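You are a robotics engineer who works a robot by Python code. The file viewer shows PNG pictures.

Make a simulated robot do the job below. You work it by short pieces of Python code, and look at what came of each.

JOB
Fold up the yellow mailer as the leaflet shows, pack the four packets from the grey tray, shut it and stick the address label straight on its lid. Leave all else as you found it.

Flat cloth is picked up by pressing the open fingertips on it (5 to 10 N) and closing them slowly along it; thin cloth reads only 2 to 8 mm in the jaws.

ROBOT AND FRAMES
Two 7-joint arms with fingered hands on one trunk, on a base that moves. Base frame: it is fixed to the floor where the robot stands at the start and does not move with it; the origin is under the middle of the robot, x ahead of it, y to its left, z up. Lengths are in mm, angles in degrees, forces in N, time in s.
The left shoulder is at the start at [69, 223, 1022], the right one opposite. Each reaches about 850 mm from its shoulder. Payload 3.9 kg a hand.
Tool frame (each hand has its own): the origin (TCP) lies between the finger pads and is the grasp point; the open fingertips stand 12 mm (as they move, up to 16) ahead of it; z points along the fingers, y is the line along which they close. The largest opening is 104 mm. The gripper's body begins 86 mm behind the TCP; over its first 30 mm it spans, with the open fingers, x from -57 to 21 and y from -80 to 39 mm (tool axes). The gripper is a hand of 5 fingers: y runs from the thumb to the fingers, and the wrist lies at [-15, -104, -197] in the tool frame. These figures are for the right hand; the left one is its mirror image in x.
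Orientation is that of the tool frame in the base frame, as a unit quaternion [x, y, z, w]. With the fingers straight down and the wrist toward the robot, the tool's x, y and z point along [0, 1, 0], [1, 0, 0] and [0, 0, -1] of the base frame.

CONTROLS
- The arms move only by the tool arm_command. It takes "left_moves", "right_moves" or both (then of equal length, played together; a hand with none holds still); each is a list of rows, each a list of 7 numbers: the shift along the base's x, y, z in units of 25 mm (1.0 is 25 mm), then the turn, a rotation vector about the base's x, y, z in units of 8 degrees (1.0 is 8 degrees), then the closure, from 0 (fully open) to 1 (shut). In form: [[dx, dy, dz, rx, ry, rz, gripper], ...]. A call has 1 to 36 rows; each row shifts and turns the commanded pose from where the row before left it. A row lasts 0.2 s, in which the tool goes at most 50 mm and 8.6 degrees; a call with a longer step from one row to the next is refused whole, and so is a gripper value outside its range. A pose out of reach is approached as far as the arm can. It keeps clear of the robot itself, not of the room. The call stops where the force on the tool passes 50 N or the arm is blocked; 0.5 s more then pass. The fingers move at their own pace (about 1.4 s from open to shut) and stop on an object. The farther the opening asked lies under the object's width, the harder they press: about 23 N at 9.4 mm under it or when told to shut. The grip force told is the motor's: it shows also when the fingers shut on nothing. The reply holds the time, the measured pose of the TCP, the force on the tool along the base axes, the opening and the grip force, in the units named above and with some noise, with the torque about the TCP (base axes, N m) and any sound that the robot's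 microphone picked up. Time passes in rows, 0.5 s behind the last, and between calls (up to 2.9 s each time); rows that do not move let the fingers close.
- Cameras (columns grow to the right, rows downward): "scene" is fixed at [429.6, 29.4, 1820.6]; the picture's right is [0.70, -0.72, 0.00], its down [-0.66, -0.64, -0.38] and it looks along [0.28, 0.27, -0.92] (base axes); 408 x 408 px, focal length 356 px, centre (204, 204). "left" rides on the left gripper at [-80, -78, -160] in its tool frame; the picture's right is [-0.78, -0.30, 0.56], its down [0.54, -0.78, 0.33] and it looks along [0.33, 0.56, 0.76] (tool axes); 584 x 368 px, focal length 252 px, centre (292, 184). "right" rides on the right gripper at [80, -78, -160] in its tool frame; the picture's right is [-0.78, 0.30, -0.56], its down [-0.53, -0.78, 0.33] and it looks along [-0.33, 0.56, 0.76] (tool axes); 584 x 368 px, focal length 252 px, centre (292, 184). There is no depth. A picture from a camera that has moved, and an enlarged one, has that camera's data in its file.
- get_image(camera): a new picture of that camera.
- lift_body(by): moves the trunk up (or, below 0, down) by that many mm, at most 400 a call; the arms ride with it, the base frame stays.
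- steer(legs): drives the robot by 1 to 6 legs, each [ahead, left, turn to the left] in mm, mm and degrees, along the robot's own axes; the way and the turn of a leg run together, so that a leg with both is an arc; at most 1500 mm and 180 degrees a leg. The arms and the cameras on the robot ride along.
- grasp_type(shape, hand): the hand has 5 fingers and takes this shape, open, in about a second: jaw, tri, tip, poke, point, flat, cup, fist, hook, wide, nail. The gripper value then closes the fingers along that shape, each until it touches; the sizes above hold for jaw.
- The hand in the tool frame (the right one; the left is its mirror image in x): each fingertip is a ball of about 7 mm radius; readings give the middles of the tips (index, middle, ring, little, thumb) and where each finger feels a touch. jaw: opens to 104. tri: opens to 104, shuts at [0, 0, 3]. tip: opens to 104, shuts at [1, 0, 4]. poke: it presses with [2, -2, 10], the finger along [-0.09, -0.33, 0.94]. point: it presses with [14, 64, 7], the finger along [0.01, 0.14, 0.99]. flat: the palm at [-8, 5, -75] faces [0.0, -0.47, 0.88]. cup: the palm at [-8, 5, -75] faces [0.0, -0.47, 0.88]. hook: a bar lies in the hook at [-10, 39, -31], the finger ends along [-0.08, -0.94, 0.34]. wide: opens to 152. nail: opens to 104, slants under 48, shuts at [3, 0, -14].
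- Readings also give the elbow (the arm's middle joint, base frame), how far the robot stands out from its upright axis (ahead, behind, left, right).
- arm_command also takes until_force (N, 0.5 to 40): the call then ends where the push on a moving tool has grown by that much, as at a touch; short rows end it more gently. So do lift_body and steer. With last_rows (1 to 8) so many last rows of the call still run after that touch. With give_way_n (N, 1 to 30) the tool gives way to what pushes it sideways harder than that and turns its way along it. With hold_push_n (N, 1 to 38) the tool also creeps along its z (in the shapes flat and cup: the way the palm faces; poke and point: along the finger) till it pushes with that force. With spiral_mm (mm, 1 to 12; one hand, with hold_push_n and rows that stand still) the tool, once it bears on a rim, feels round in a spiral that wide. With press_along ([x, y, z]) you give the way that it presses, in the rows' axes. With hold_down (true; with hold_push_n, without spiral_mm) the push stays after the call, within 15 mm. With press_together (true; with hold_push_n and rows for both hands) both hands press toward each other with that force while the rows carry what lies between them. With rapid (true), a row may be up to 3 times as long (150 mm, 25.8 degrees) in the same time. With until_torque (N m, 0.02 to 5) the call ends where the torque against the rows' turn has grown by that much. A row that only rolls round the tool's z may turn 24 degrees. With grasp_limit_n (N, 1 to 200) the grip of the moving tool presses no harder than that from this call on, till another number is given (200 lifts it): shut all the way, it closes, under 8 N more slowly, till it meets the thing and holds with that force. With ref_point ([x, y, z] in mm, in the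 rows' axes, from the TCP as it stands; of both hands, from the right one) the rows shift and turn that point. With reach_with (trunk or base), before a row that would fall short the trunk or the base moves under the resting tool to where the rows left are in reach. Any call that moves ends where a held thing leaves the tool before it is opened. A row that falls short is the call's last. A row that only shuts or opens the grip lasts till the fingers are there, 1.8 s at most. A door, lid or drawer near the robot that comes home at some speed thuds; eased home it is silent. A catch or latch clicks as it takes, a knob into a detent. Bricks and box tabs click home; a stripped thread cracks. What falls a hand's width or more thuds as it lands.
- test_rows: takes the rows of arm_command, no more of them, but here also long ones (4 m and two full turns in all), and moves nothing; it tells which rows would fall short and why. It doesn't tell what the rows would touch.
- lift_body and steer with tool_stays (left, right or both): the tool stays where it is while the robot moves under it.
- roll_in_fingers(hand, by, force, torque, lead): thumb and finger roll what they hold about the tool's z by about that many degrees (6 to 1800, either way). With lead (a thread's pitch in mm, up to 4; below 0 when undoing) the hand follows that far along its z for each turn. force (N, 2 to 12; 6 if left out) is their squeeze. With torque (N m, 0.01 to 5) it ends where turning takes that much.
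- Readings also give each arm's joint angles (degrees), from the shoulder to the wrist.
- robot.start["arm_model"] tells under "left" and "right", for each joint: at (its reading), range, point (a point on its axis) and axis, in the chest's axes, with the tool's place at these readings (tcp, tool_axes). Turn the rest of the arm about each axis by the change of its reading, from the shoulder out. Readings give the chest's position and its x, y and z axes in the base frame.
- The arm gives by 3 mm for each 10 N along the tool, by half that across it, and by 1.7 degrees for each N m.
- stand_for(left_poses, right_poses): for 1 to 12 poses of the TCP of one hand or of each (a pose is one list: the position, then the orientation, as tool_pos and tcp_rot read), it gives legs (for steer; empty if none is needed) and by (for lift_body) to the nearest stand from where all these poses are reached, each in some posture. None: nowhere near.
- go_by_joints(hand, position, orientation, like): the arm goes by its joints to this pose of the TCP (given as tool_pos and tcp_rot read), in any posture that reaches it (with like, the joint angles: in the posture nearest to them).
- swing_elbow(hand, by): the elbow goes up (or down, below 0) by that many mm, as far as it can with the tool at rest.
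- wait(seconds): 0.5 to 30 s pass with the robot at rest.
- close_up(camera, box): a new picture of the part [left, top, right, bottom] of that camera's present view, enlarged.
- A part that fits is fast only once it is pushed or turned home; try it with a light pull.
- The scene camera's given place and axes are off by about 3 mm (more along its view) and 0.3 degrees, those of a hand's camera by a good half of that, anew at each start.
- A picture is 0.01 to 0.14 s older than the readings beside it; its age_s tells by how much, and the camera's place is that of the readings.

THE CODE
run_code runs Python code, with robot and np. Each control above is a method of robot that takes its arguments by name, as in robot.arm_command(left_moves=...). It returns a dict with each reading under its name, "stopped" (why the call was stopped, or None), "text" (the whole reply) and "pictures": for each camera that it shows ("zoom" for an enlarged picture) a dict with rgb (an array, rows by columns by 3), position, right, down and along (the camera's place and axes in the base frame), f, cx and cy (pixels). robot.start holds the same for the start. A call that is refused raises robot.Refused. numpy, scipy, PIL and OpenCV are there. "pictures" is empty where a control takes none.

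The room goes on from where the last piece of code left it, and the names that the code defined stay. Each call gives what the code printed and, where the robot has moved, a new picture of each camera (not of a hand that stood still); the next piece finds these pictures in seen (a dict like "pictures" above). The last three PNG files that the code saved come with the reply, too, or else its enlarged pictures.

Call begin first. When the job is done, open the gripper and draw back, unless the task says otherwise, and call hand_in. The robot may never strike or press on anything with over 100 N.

Request:
begin()

```text
The code runs in /workdir/runs/start0.
time: 0.0
left_tool_pos: [374.3, 475.2, 993.1]
left_tcp_rot: [0.707, 0.707, -0.001, 0.0]
left_contact_force: [0.3, -0.1, 0.5]
left_torque: [-0.02, 0.04, 0.01]
left_gripper_width: 103.3
left_gripper_force: 0.1
left_shape: jaw
left_fingertips: [[-5.6, 57.7, 3.0], [11.0, 59.4, 3.6], [28.3, 59.8, 1.0], [42.7, 56.5, -19.6], [0.0, -58.7, 1.7]]
left_joint angles: [21.5, 74.2, 41.9, 115.0, 82.5, -108.0, 14.6]
left_elbow: [93.8, 543.4, 947.0]
right_tool_pos: [436.3, 14.1, 951.9]
right_tcp_rot: [0.707, 0.707, -0.001, 0.001]
right_contact_force: [1.2, 0.1, 0.1]
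right_torque: [-0.01, -0.01, 0.02]
right_gripper_width: 103.3
right_gripper_force: 0.2
right_shape: jaw
right_fingertips: [[5.2, 57.8, 3.0], [-10.5, 58.5, 3.8], [-27.8, 58.2, 0.5], [-42.8, 57.0, -18.6], [0.3, -58.8, 1.9]]
right_joint angles: [109.3, 15.0, -71.6, 116.6, -112.5, 110.5, -87.2]
right_elbow: [386.6, -289.9, 1068.4]
trunk travel left (down, up): [-150.0, 241.0]
robot x, y, heading: [-0.0, -0.1, -0.1]
stands out: [513.0, 432.0, 610.0, 354.0]
chest position: [31.5, 1.7, 1029.2]
chest axes: [[0.9783, -0.0004, -0.2071], [0.0, 1.0, -0.0021], [0.2071, 0.002, 0.9783]]
at 0 s; pictures: scene, right, left
```

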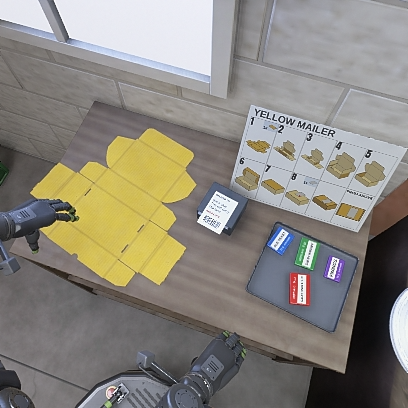

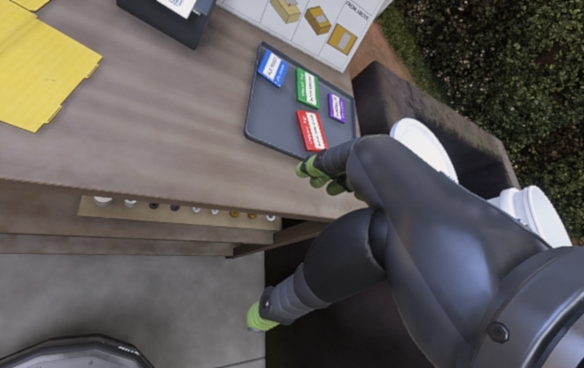

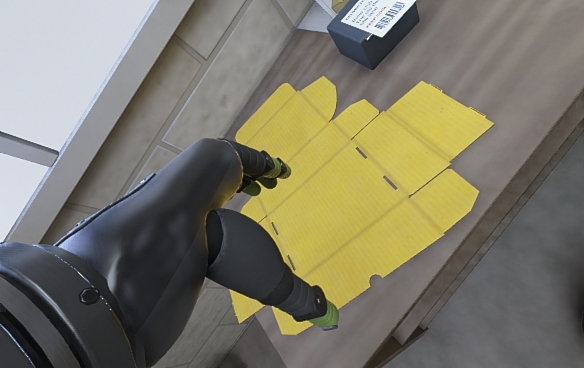

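```python
import numpy as np
from PIL import Image
print(robot.start.keys())
print(robot.start["arm_model"])
r=robot.close_up(camera="scene", box=[225,95,408,240])
print(r['text'])
p=r['pictures']['zoom']; print(p['rgb'].shape,{k:v for k,v in p.items() if k!='rgb'})
r=robot.close_up(camera="scene", box=[20,115,210,305])
r=robot.close_up(camera="scene", box=[190,180,370,340])
```

```text
dict_keys(['stopped', 'text', 'time', 'left_tool_pos', 'left_tcp_rot', 'left_contact_force', 'left_torque', 'left_gripper_width', 'left_gripper_force', 'left_shape', 'left_fingertips', 'left_joint angles', 'left_elbow', 'right_tool_pos', 'right_tcp_rot', 'right_contact_force', 'right_torque', 'right_gripper_width', 'right_gripper_force', 'right_shape', 'right_fingertips', 'right_joint angles', 'right_elbow', 'trunk travel left (down, up)', 'robot x, y, heading', 'stands out', 'chest position', 'chest axes', 'pictures', 'arm_model'])
{'left': {'at': [21.52, 74.16, 41.88, 114.99, 82.51, -108.02, 14.64], 'range': [[-66.0, 170.0], [-23.0, 147.0], [-147.0, 147.0], [2.0, 144.0], [-164.0, 164.0], [-115.0, 115.0], [-172.0, 172.0]], 'point': [[38.4, 151.4, 0.7], [38.4, 220.9, 0.9], [48.2, 315.5, -23.9], [80.3, 539.9, -64.2], [121.9, 535.3, 25.3], [198.1, 485.4, 209.6], [239.6, 485.5, 173.5]], 'axis': [[0.0004, -1.0, -0.002], [0.9298, -0.0004, 0.3681], [-0.1001, -0.9626, 0.2518], [0.8844, -0.202, -0.4207], [-0.3709, 0.243, -0.8963], [-0.1656, -0.967, -0.1936], [-0.7543, -0.0023, 0.6565]], 'slides': [False, False, False, False, False, False, False], 'tcp': [341.2, 470.9, 38.3], 'tool_axes': [[-0.0004, 1.0, 0.003], [0.9783, -0.0003, 0.2073], [0.2073, 0.003, -0.9783]]}, 'right': {'at': [109.27, 15.02, -71.58, 116.62, -112.46, 110.49, -87.19], 'range': [[-66.0, 170.0], [-23.0, 147.0], [-147.0, 147.0],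 [2.0, 144.0], [-164.0, 164.0], [-115.0, 115.0], [-172.0, 172.0]], 'point': [[38.6, -155.7, 0.1], [38.6, -225.2, -0.1], [128.2, -250.7, 31.3], [339.7, -291.9, 112.2], [328.6, -197.8, 140.5], [268.0, -5.6, 181.2], [309.4, -5.5, 145.1]], 'axis': [[0.0004, -1.0, -0.002], [0.3313, 0.0021, -0.9435], [0.9114, -0.2595, 0.3195], [-0.3915, -0.3071, 0.8674], [-0.2949, 0.9348, 0.1979], [-0.6559, -0.0475, -0.7533], [0.7541, 0.0025, -0.6567]], 'slides': [False, False, False, False, False, False, False], 'tcp': [411.0, 10.0, 9.9], 'tool_axes': [[-0.0009, 1.0, 0.0028], [0.9783, 0.0003, 0.207], [0.207, 0.0029, -0.9783]]}}
2.23 times; it has an f, cx and cy of its own
(408, 408, 3) {'position': array([ 429.6,   29.4, 1820.6]), 'right': array([ 0.6956, -0.7185,  0.    ]), 'down': array([-0.6631, -0.642 , -0.3849]), 'along': array([ 0.2765,  0.2677, -0.923 ]), 'f': 794.8, 'cx': -46.8, 'cy': 285.4, 'age_s': 0.035}
at 0 s; pictures: 002_zoom.png, 003_zoom.png, 004_zoom.png
```

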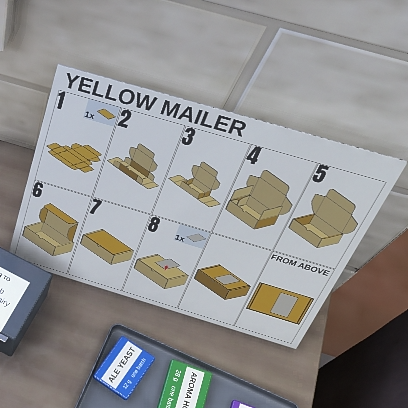

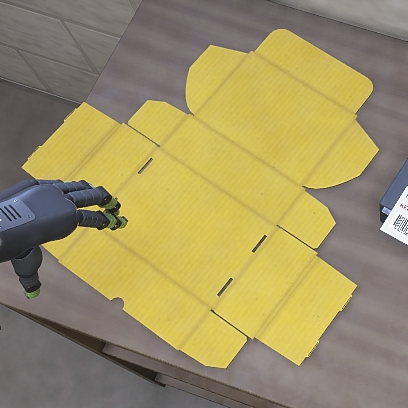

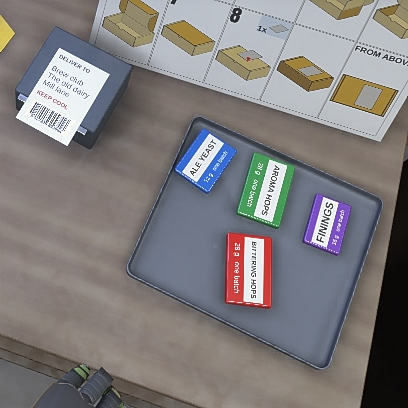

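```python
import cv2
def zoom(cam, box):
    r=robot.close_up(camera=cam, box=[int(b) for b in box])
    return r['pictures']['zoom']
def save(im,name,scale=1):
    if scale!=1: im=cv2.resize(im,None,fx=scale,fy=scale,interpolation=cv2.INTER_CUBIC)
    Image.fromarray(np.asarray(im).astype(np.uint8)).save(name)
a=zoom('scene',[238,112,306,180]); save(a['rgb'],'a.png',2.5)
b=zoom('scene',[318,135,386,203]); save(b['rgb'],'b.png',2.5)
c=zoom('scene',[228,155,296,223]); save(c['rgb'],'c.png',2.5)
```

```text
at 0 s; pictures: a.png, b.png, c.png
```

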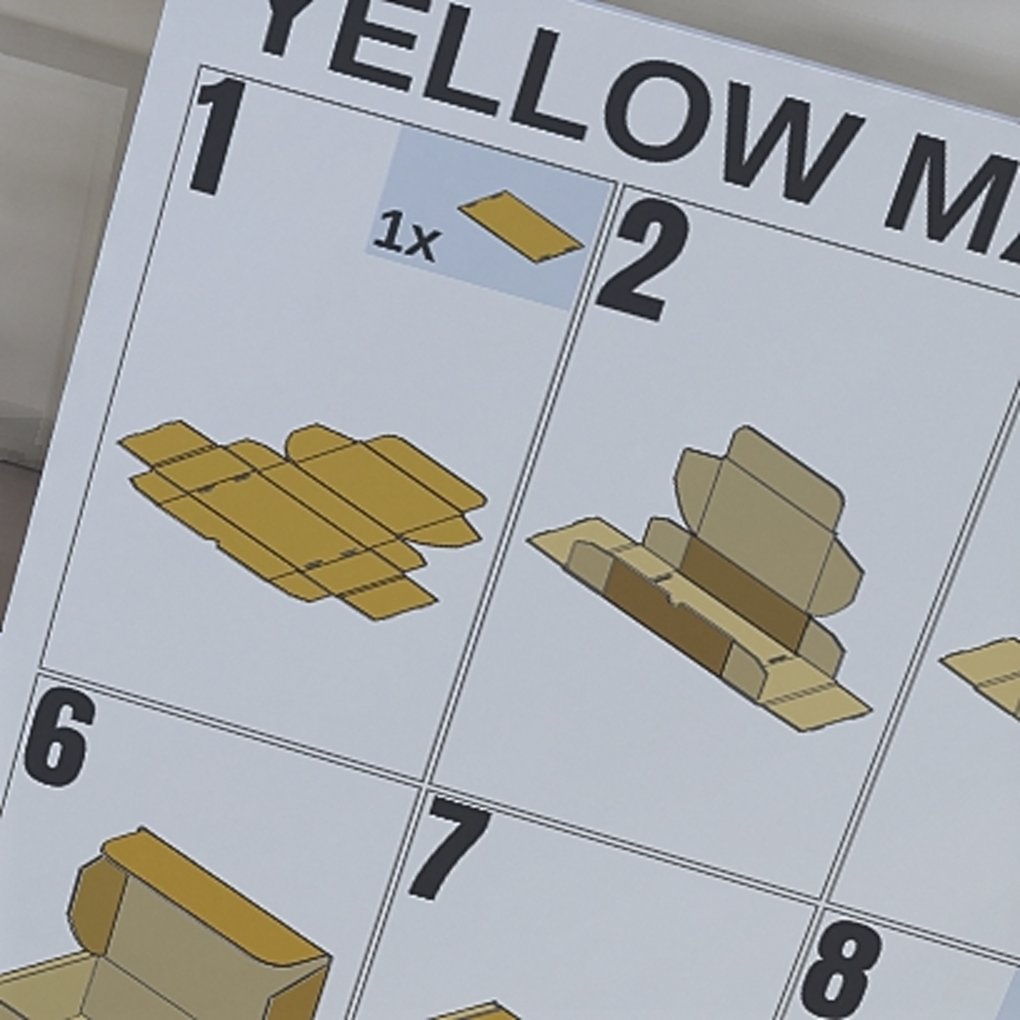

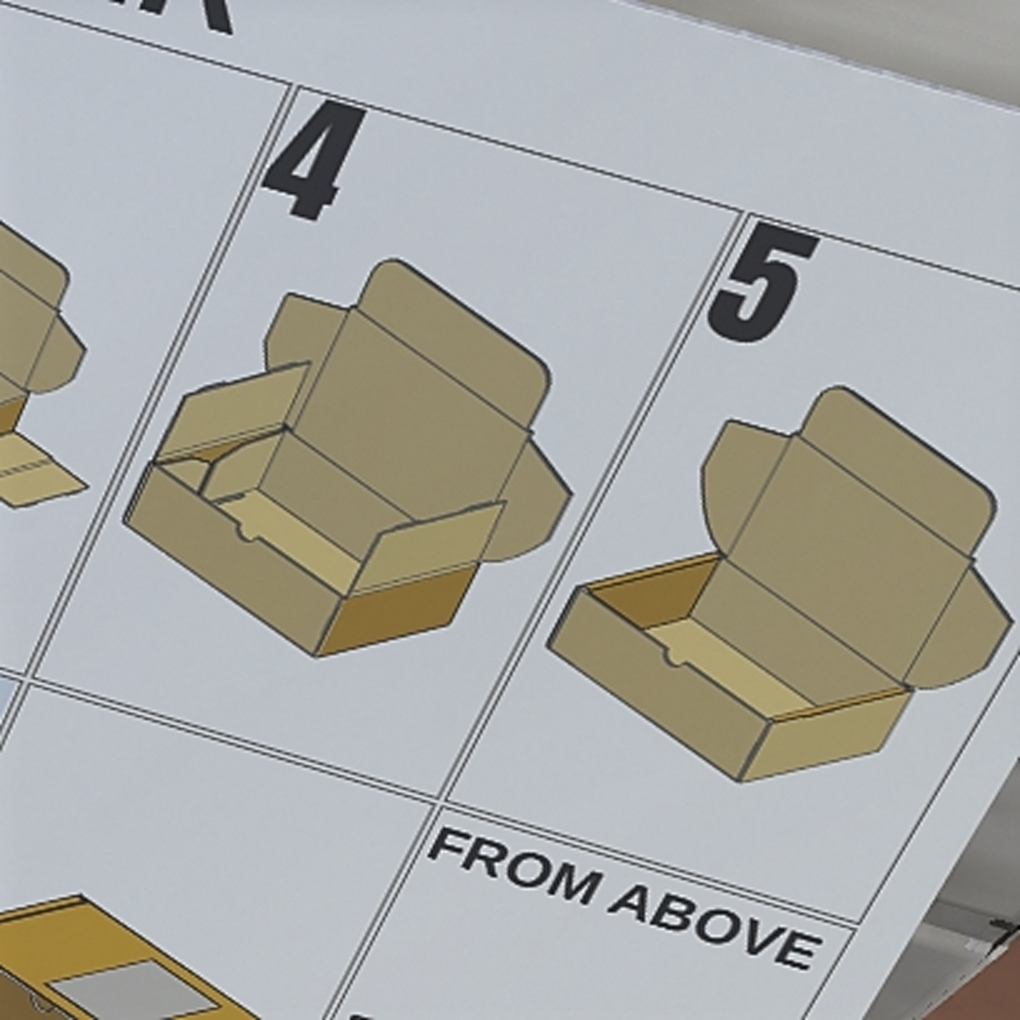

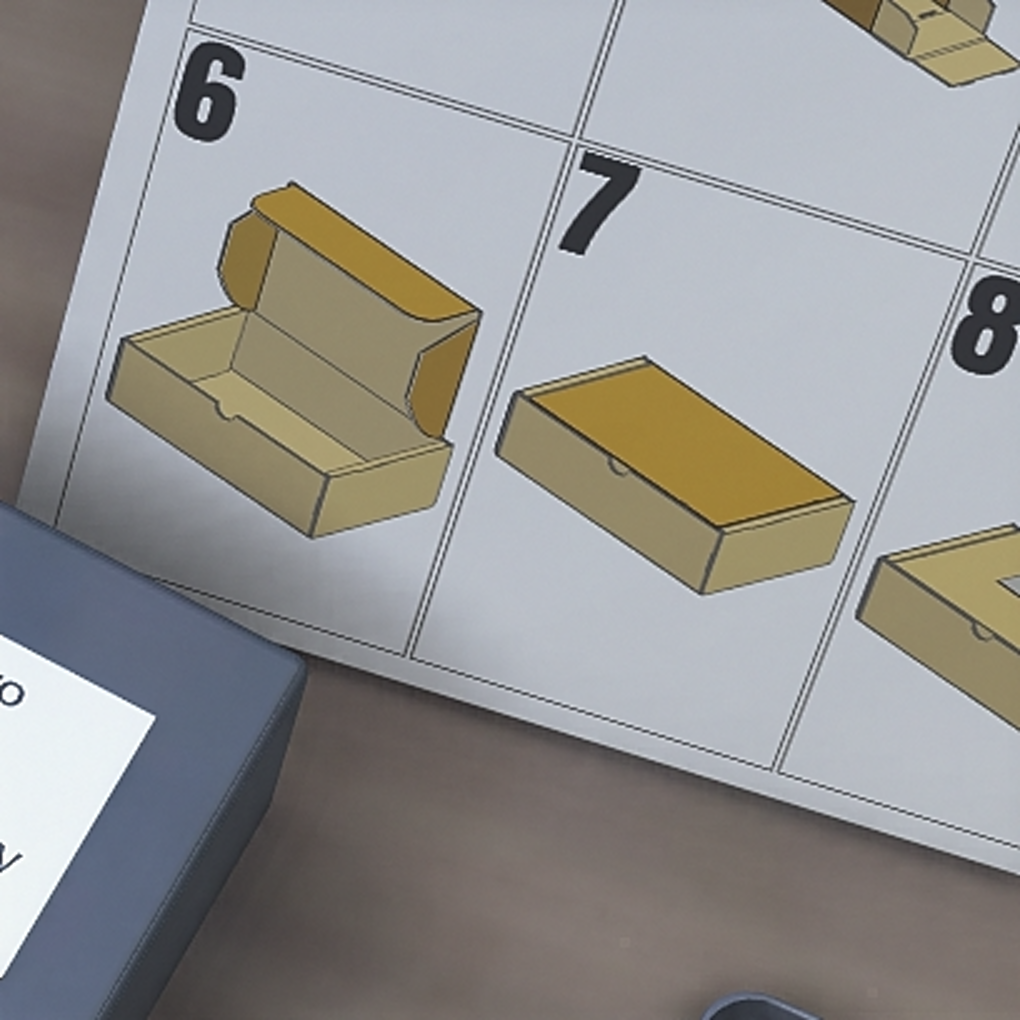

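```python
a=zoom('scene',[280,120,348,188]); save(a['rgb'],'a.png',2.5)
b=zoom('scene',[275,165,343,233]); save(b['rgb'],'b.png',2.5)
c=zoom('scene',[310,170,378,238]); save(c['rgb'],'c.png',2.5)
```

```text
at 0 s; pictures: a.png, b.png, c.png
```

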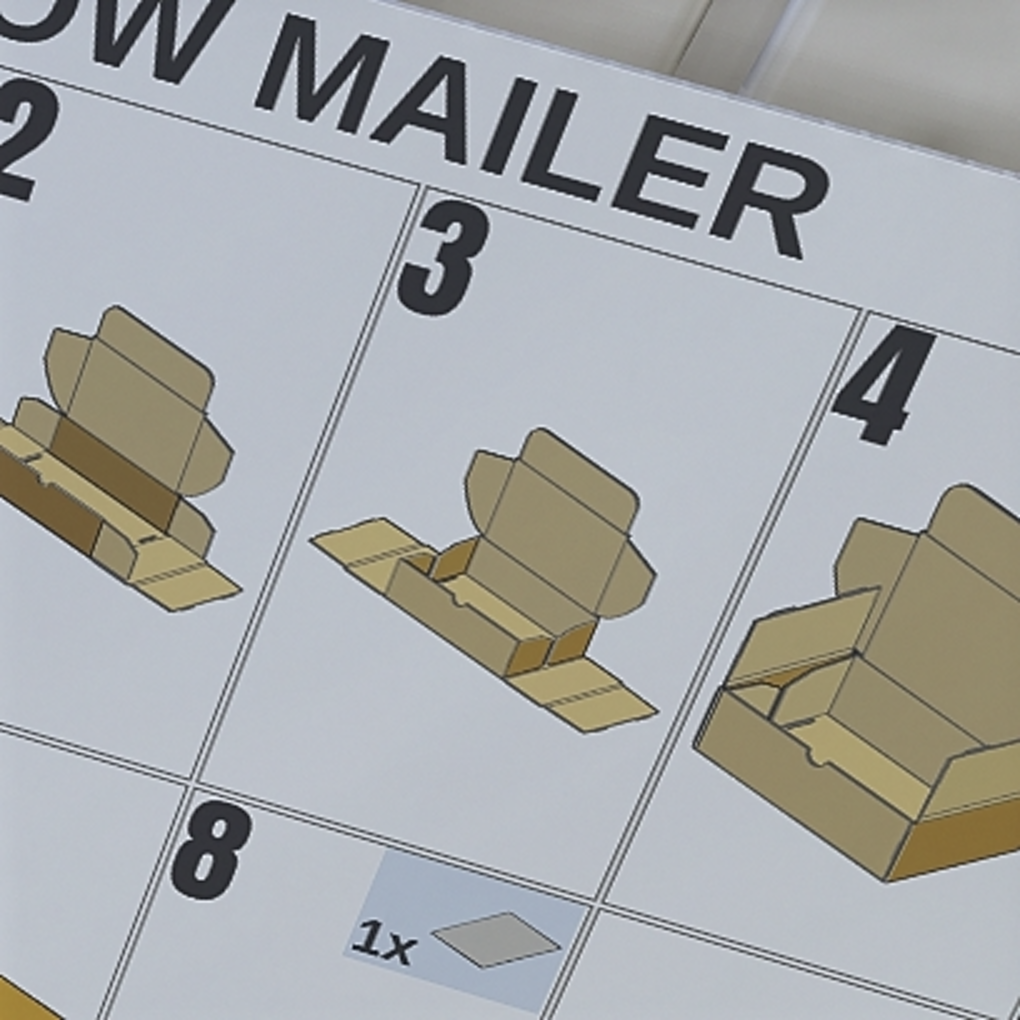

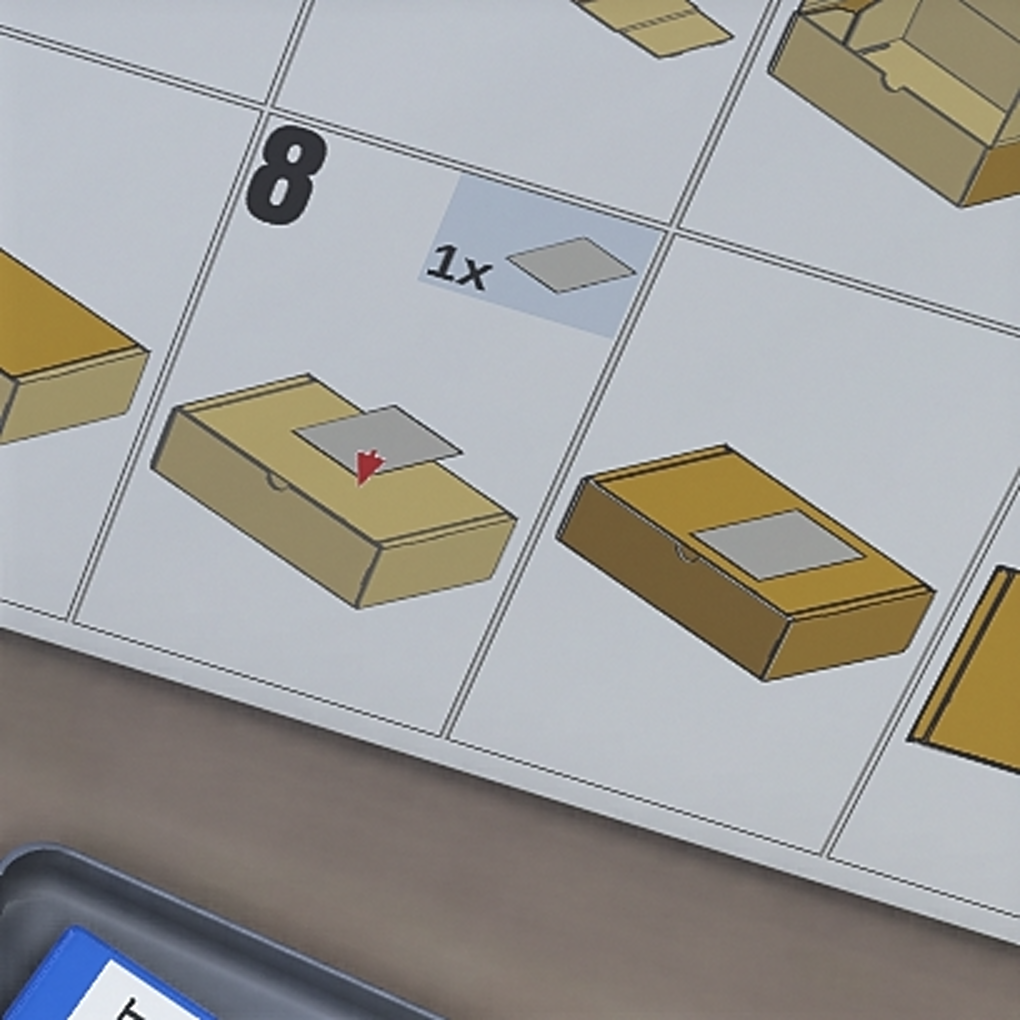

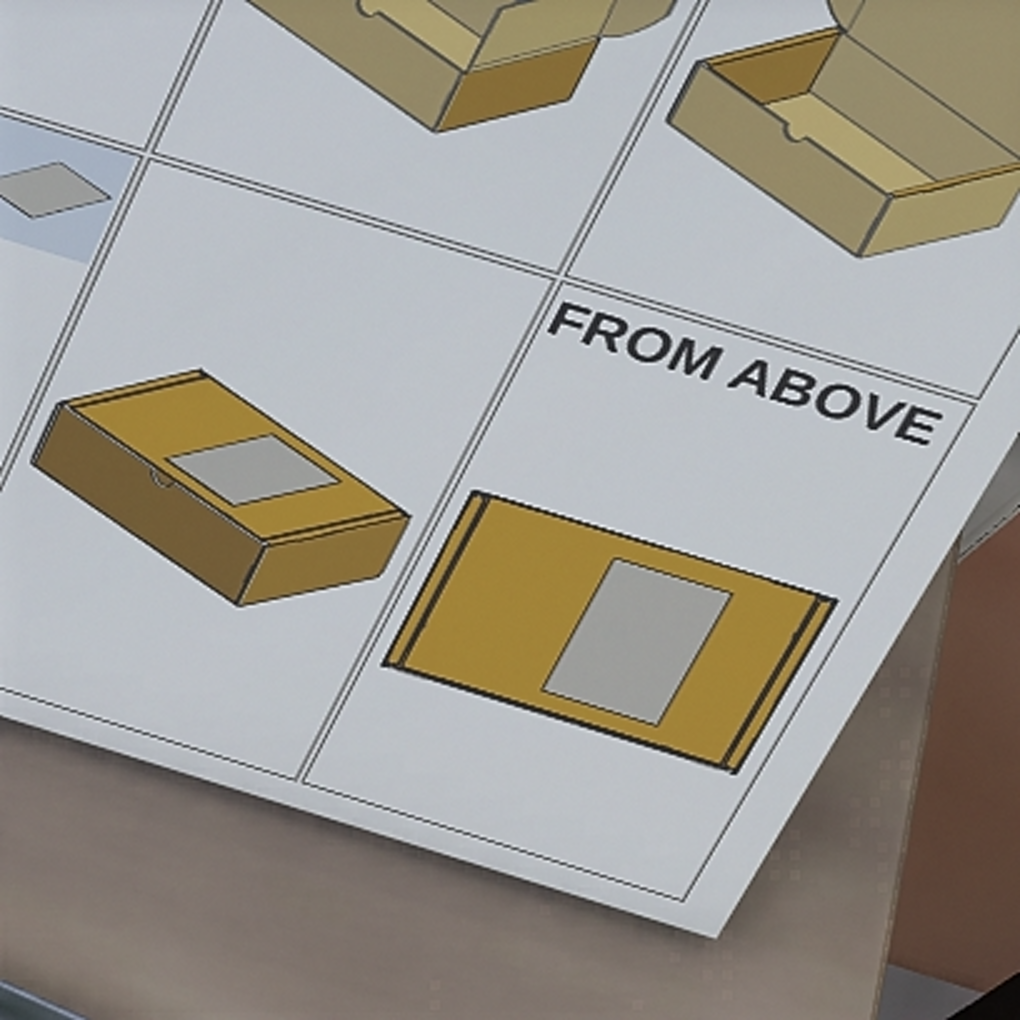

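```python
from scipy.spatial.transform import Rotation as Rot
np.set_printoptions(precision=1,suppress=True,linewidth=160)
def ray(p,u,v):
    d=np.array(p['along'])+np.array(p['right'])*(u-p['cx'])/p['f']+np.array(p['down'])*(v-p['cy'])/p['f']
    return np.array(p['position'],float),d/np.linalg.norm(d)
def onz(p,u,v,z):
    o,d=ray(p,u,v); return o+d*(z-o[2])/d[2]
def proj(p,X):
    X=np.asarray(X,float)-p['position']
    z=X@p['along']
    return np.stack([p['cx']+p['f']*(X@p['right'])/z,p['cy']+p['f']*(X@p['down'])/z],-1)
def tri(obs):
    A=np.zeros((3,3));b=np.zeros(3)
    rs=[ray(*o) for o in obs]
    for o,d in rs:
        M=np.eye(3)-np.outer(d,d);A+=M;b+=M@o
    X=np.linalg.solve(A,b)
    return X,[round(float(np.linalg.norm(np.cross(X-o,d))),1) for o,d in rs]
S=robot.start['pictures']
for k in S: print(k,{a:b for a,b in S[k].items() if a!='rgb'})
zs=zoom('scene',[90,190,200,300]); save(zs['rgb'],'a.png',2.5)
zl=zoom('left',[320,60,520,260]); save(zl['rgb'],'b.png',2.5); print(zl['rgb'].shape)
zr=zoom('right',[0,0,220,150]); save(zr['rgb'],'c.png',2); print(zr['rgb'].shape)
```

```text
scene {'position': array([ 429.6,   29.4, 1820.6]), 'right': array([ 0.7, -0.7,  0. ]), 'down': array([-0.7, -0.6, -0.4]), 'along': array([ 0.3,  0.3, -0.9]), 'f': 356.5, 'cx': 204.0, 'cy': 204.0, 'age_s': 0.035}
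right {'position': array([ 358.6,   94.5, 1112.7]), 'right': array([ 0.3, -0.8,  0.6]), 'down': array([-0.8, -0.5, -0.3]), 'along': array([ 0.6, -0.3, -0.8]), 'f': 252.3, 'cx': 292.0, 'cy': 184.0, 'age_s': 0.038}
left {'position': array([ 296.7,  394.8, 1152.6]), 'right': array([-0.3, -0.8, -0.6]), 'down': array([-0.8,  0.5, -0.3]), 'along': array([ 0.6,  0.3, -0.8]), 'f': 252.3, 'cx': 292.0, 'cy': 184.0, 'age_s': 0.023}
(368, 584, 3)
(368, 584, 3)
at 0 s; pictures: a.png, b.png, c.png
```

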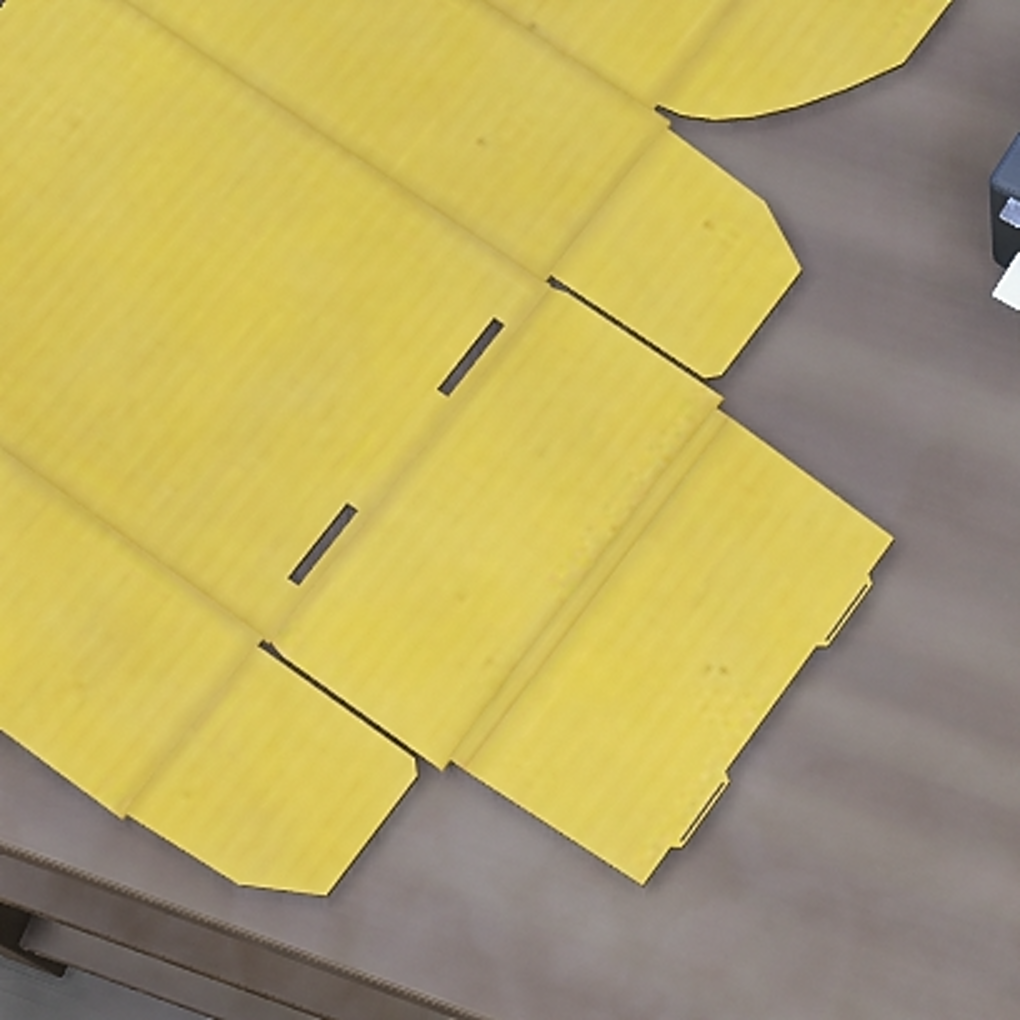

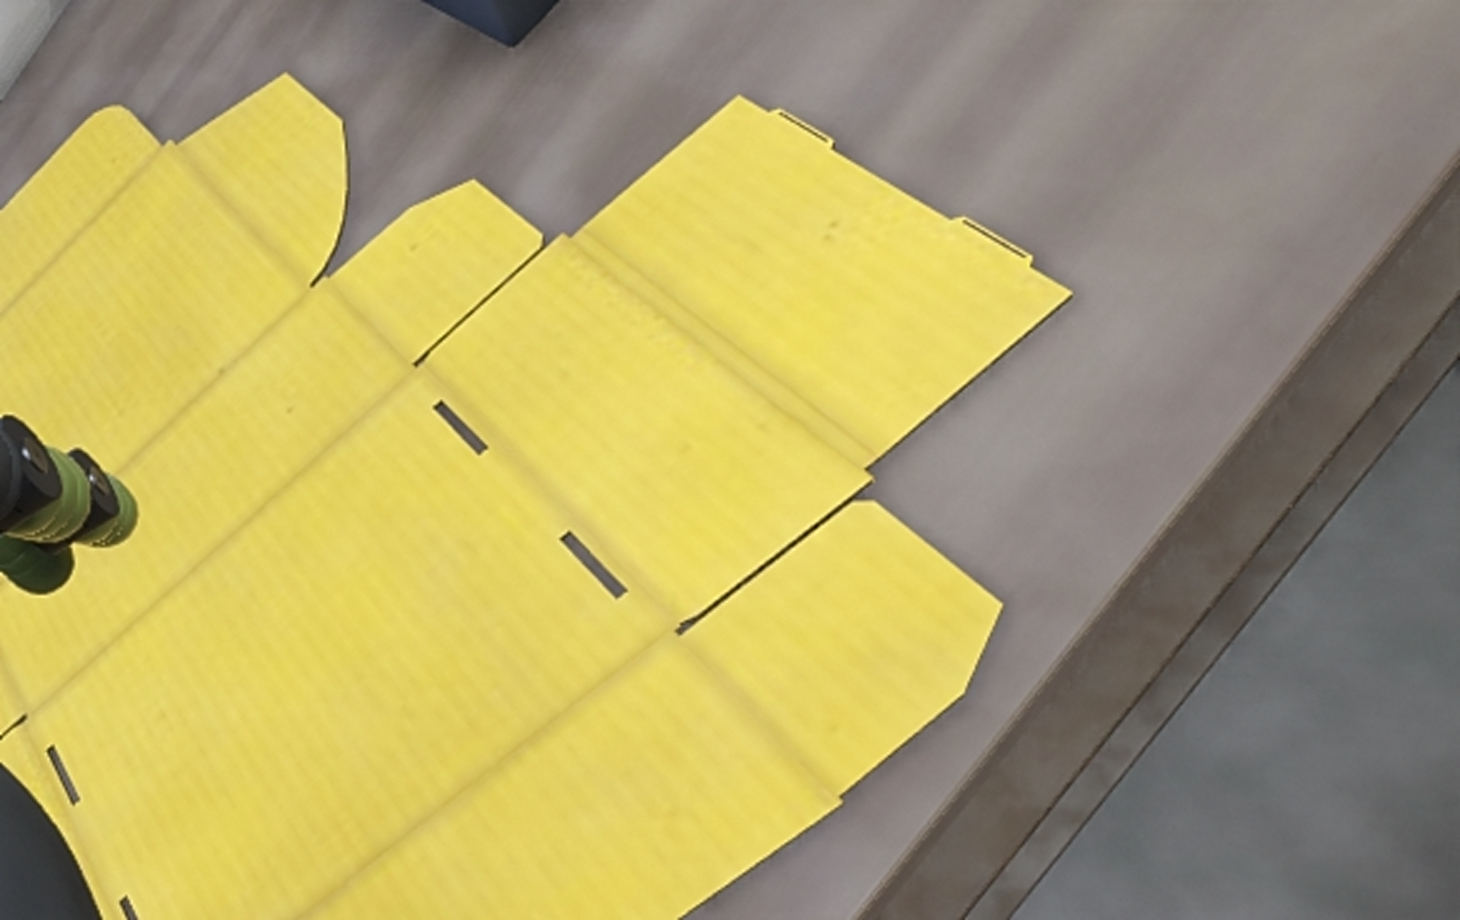

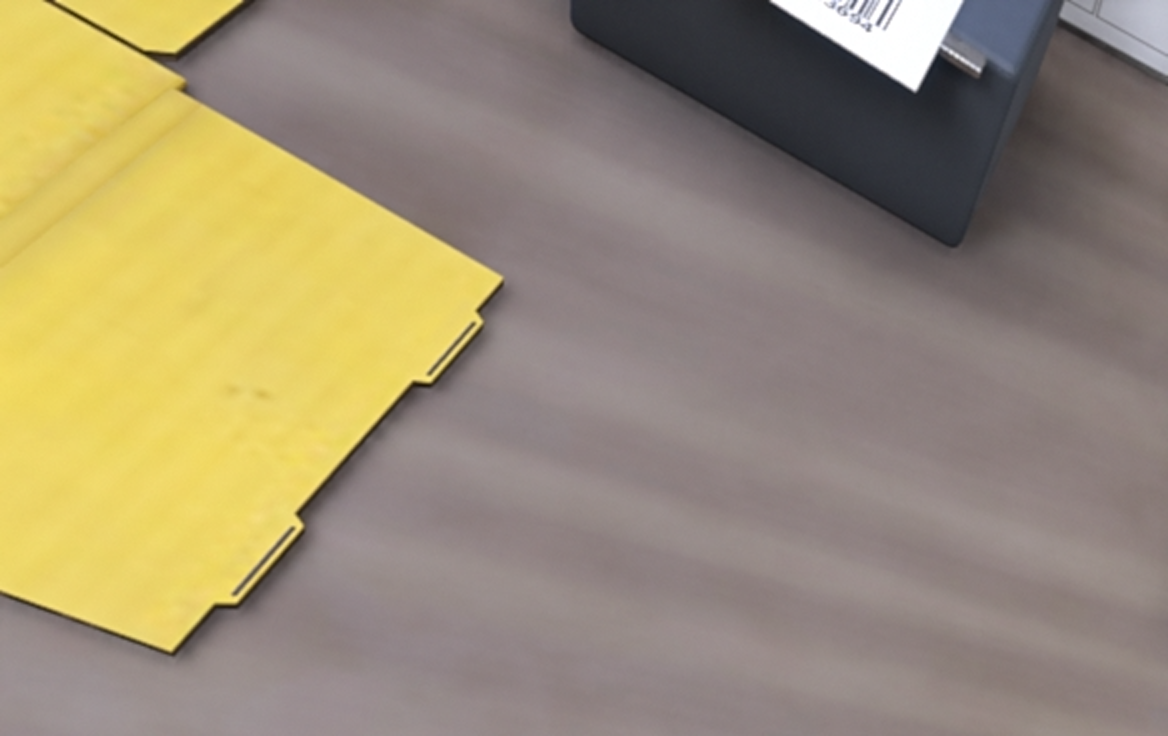

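```python
def o(p,u,v,s): return (p,u/s,v/s)
print(tri([o(zs,893,540,2.5),o(zl,739,95,2.5),o(zr,502,278,2)]))
print(tri([o(zs,643,884,2.5),o(zl,1072,293,2.5),o(zr,173,650,2)]))
print(tri([o(zs,722,401,2.5),o(zl,563,233,2.5),o(zr,184,80,2)]))
for a,b in [((262,642),(679,632)),((550,279),(416,364)),((444,770),(872,480)),((328,894),(1002,604)),((801,269),(474,179)),((124,818),(840,803)),((657,108),(313,286)),((904,64),(343,120))]:
    print(tri([o(zs,*a,2.5),o(zl,*b,2.5)]))
```

```text
(array([604.5, 272.6, 764.5]), [1.1, 1.2, 2.2])
(array([470.6, 250.4, 763.5]), [1.2, 0.6, 1.6])
(array([598.7, 347.6, 764.9]), [1.5, 1.3, 2.5])
(array([436.6, 395.4, 766.3]), [0.1, 0.1])
(array([586.4, 420.7, 764.7]), [0.5, 0.5])
(array([450.4, 323.4, 761.8]), [0.7, 0.7])
(array([398.6, 319.8, 763.8]), [0.7, 0.7])
(array([648.2, 362.1, 764.3]), [0.6, 0.6])
(array([369.5, 385.1, 763.4]), [1.1, 1.1])
(array([655.1, 440.5, 763.4]), [1.0, 1.0])
(array([726.6, 390.9, 763.3]), [0.9, 0.9])
at 0 s; pictures: none, as the robot has not moved
```

```python
def ortho(p,z,x0,x1,y0,y1,s=1.0,grid=50,Rm=None,org=None):
    # image: up=+x, left=+y
    W=int((y1-y0)*s);H=int((x1-x0)*s)
    jj,ii=np.meshgrid(np.arange(W),np.arange(H))
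    P=np.stack([x1-(ii+.5)/s,y1-(jj+.5)/s,np.full(ii.shape,z,float)],-1)
    if Rm is not None: P=P@Rm.T+org
    uv=proj(p,P.reshape(-1,3)).reshape(H,W,2).astype(np.float32)-0.5
    im=cv2.remap(np.ascontiguousarray(p['rgb']),uv[...,0],uv[...,1],cv2.INTER_CUBIC)
    if grid:
        ov=im.copy()
        for x in range(int(np.ceil(x0/grid))*grid,int(x1)+1,grid):
            i=int(round((x1-x)*s));cv2.line(ov,(0,i),(W,i),(0,0,255),1);cv2.putText(im,str(x),(2,i-2),0,0.4,(255,0,0),1);cv2.putText(ov,str(x),(2,i-2),0,0.4,(255,0,0),1)
        for y in range(int(np.ceil(y0/grid))*grid,int(y1)+1,grid):
            j=int(round((y1-y)*s));cv2.line(ov,(j,0),(j,H),(0,0,255),1);cv2.putText(im,str(y),(j+2,12),0,0.4,(255,0,0),1);cv2.putText(ov,str(y),(j+2,12),0,0.4,(255,0,0),1)
        im=cv2.addWeighted(ov,0.3,im,0.7,0)
    return im
save(ortho(S['scene'],763,250,1200,-350,900,1.0),'a.png')
zb=zoom('scene',[20,115,210,305])
save(ortho(zb,764,320,900,220,860,1.8),'b.png')
```

```text
at 0 s; pictures: a.png, b.png
```

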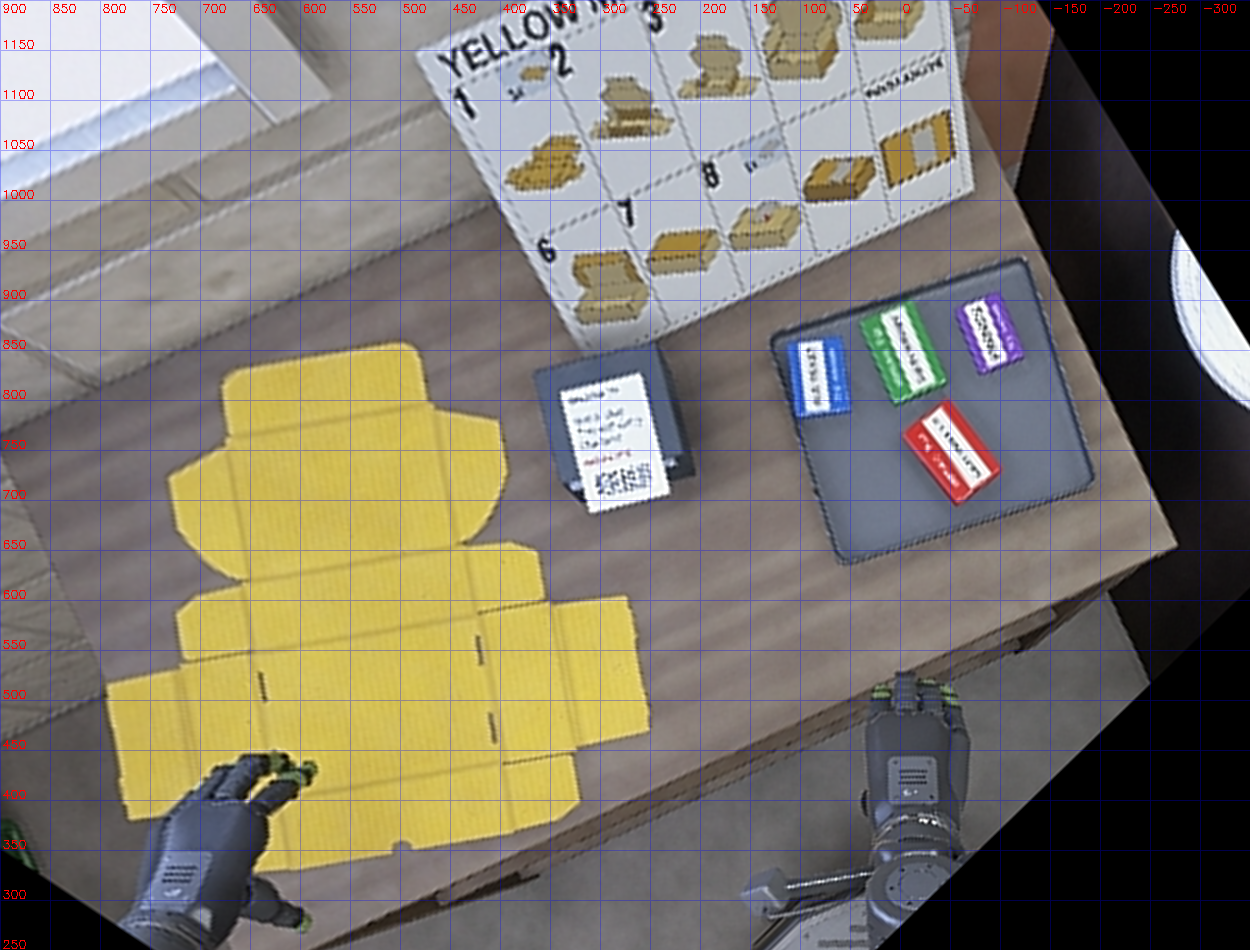

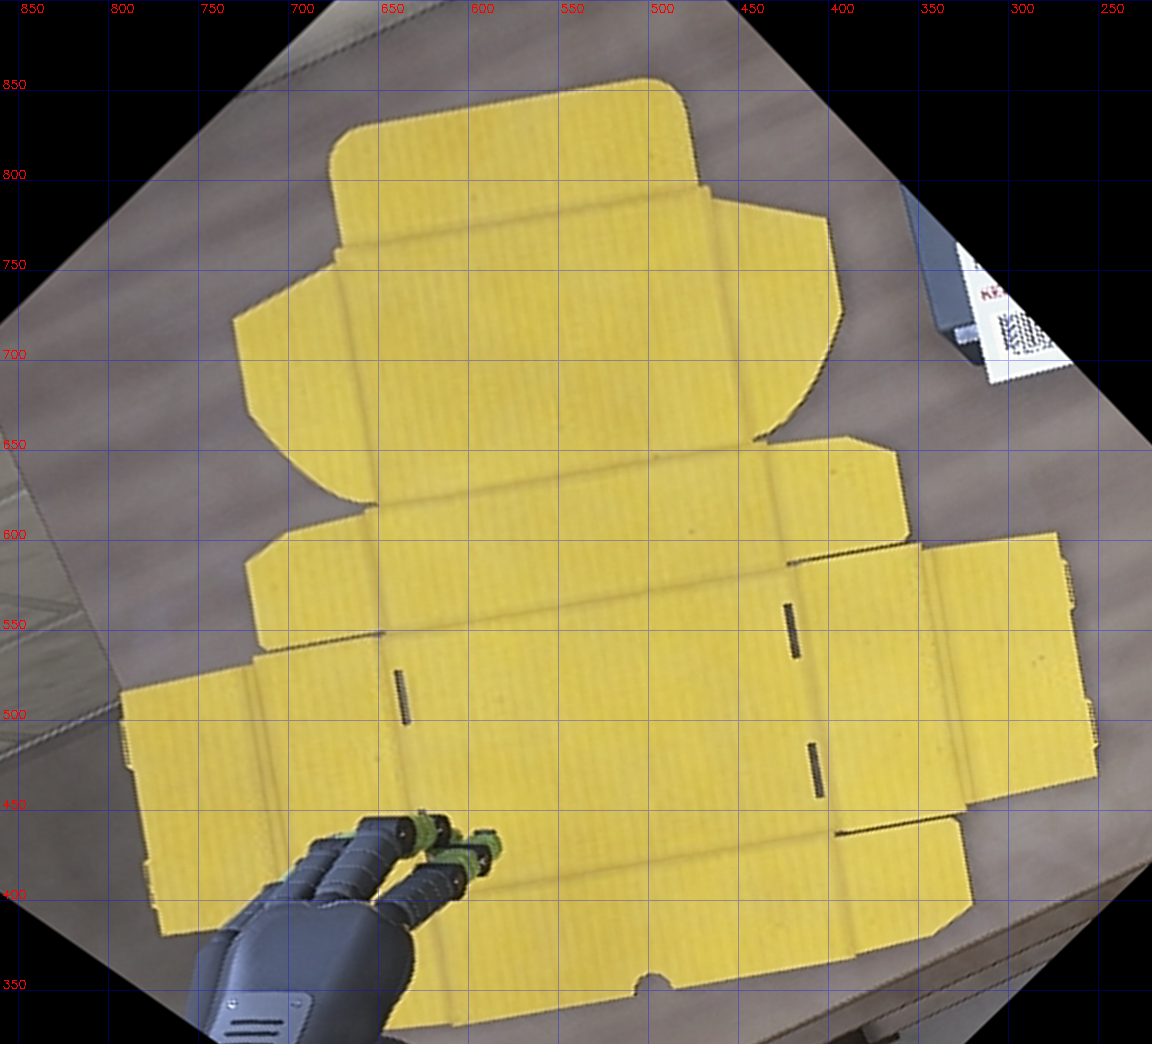

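```python
src = r'''
import numpy as np, cv2, time
from PIL import Image
from scipy.spatial.transform import Rotation as Rot
ST={}
GR={'left':0.0,'right':0.0}
def upd(r):
    for k,v in r.items():
        if k not in('pictures','text'): ST[k]=v
    ST['text']=r.get('text','')
    return r
def pos(h): return np.array(ST[h+'_tool_pos'],float)
def rot(h): return Rot.from_quat(ST[h+'_tcp_rot'])
def frc(h): return np.array(ST[h+'_contact_force'],float)
def tips(h): return pos(h)+rot(h).apply(np.array(ST[h+'_fingertips'],float))
def Rz(a): return Rot.from_euler('z',a,degrees=True)
def Ry(a): return Rot.from_euler('y',a,degrees=True)
def Rx(a): return Rot.from_euler('x',a,degrees=True)
RD=Rot.from_matrix(np.array([[0,1,0],[1,0,0],[0,0,-1.]]).T)
def unit(v):
    v=np.asarray(v,float); return v/np.linalg.norm(v)
def rows_from(p0,R0,way,g0,step=25.,astep=7.):
    """way: list of (p,R,g[,n])"""
    rows=[];p=np.array(p0,float);R=R0
    for w in way:
        p1=p if w[0] is None else np.array(w[0],float); R1=R if w[1] is None else w[1]; g=g0 if w[2] is None else w[2]
        rv=(R1*R.inv()).as_rotvec(degrees=True)
        n=max(1,int(np.ceil(np.linalg.norm(p1-p)/step-1e-6)),int(np.ceil(np.linalg.norm(rv)/astep-1e-6)))
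        if len(w)>3: n=w[3]
        for i in range(n): rows.append([*((p1-p)/n/25),*(rv/n/8),float(g)])
        p,R,g0=p1,R1,g
    return [[float(x) for x in r] for r in rows]
'''
open('lib.py','w').write(src); exec(src)
upd(robot.start)
r=upd(robot.lift_body(by=150)); print(r['text'])
```

```text
time: 2.4
left_tool_pos: [373.6, 474.4, 1141.7]
left_tcp_rot: [0.707, 0.707, -0.001, -0.002]
left_contact_force: [0.0, 0.1, 0.3]
left_torque: [0.02, 0.03, -0.02]
left_gripper_width: 103.3
left_gripper_force: 0.2
left_shape: jaw
left_fingertips: [[-5.6, 57.7, 3.0], [11.0, 59.4, 3.6], [28.3, 59.8, 1.0], [42.7, 56.5, -19.6], [0.0, -58.7, 1.7]]
left_joint angles: [24.4, 76.1, 20.7, 109.6, 79.1, -100.1, 14.3]
left_elbow: [65.2, 543.3, 1126.5]
right_tool_pos: [437.7, 12.9, 1100.8]
right_tcp_rot: [0.707, 0.707, 0.0, 0.001]
right_contact_force: [0.1, 0.0, -0.3]
right_torque: [0.04, 0.0, 0.02]
right_gripper_width: 103.3
right_gripper_force: 0.1
right_shape: jaw
right_fingertips: [[5.2, 57.8, 3.0], [-10.5, 58.5, 3.8], [-27.8, 58.2, 0.5], [-42.8, 57.0, -18.6], [0.3, -58.8, 1.9]]
right_joint angles: [106.2, 17.9, -83.8, 109.2, -110.7, 95.8, -91.0]
right_elbow: [321.6, -304.2, 1264.1]
trunk travel left (down, up): [-300.0, 91.0]
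robot x, y, heading: [-0.0, -0.1, -0.1]
stands out: [512.0, 367.0, 612.0, 360.0]
chest position: [-19.7, 3.7, 1185.3]
chest axes: [[0.9995, -0.0001, -0.0323], [0.0, 1.0, -0.002], [0.0323, 0.002, 0.9995]]
at 2 s; pictures: scene, right, left
```

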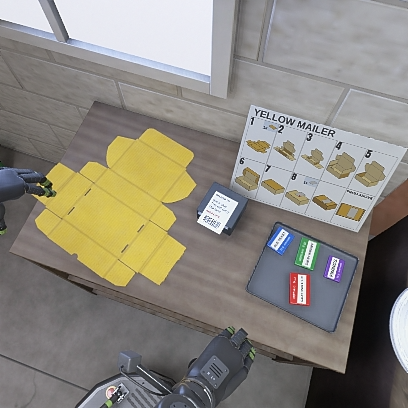

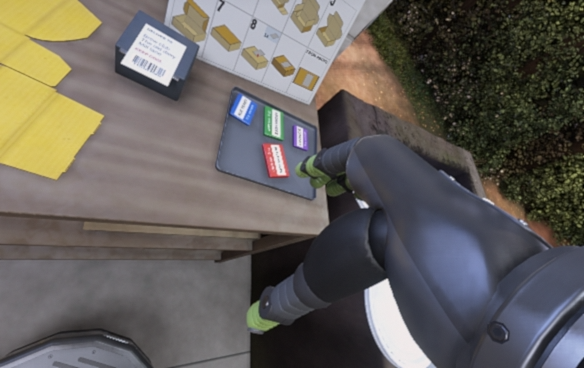

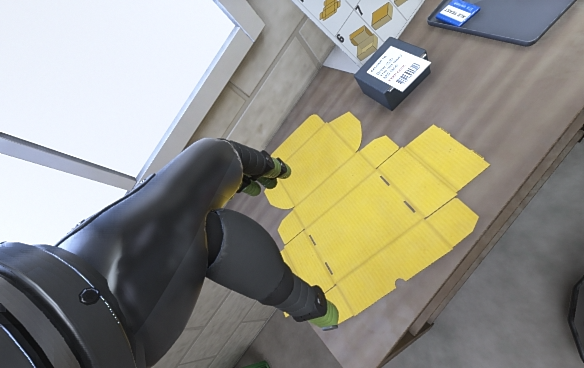

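```python
zb=zoom('scene',[20,115,210,305])
B0=np.array([492,521,0.]);a0=9.5
Rb=Rz(a0).as_matrix()
save(ortho(zb,764,-170,360,-290,290,2.2,grid=25,Rm=Rb,org=B0),'b.png')
sc=seen['scene']
for uv in [(9,252),(94,100),(345,373),(373,213)]:
    print(onz(sc,*uv,762))
z1=zoom('scene',[0,215,70,285]);save(z1['rgb'],'a.png',1.5)
z2=zoom('scene',[60,330,190,408]);save(z2['rgb'],'c.png',1.5)
```

```text
[219.7 653.  762. ]
[763. 913. 762.]
[ 656.8 -277.8  762. ]
[1098.7  -71.7  762. ]
at 2 s; pictures: b.png, a.png, c.png
```

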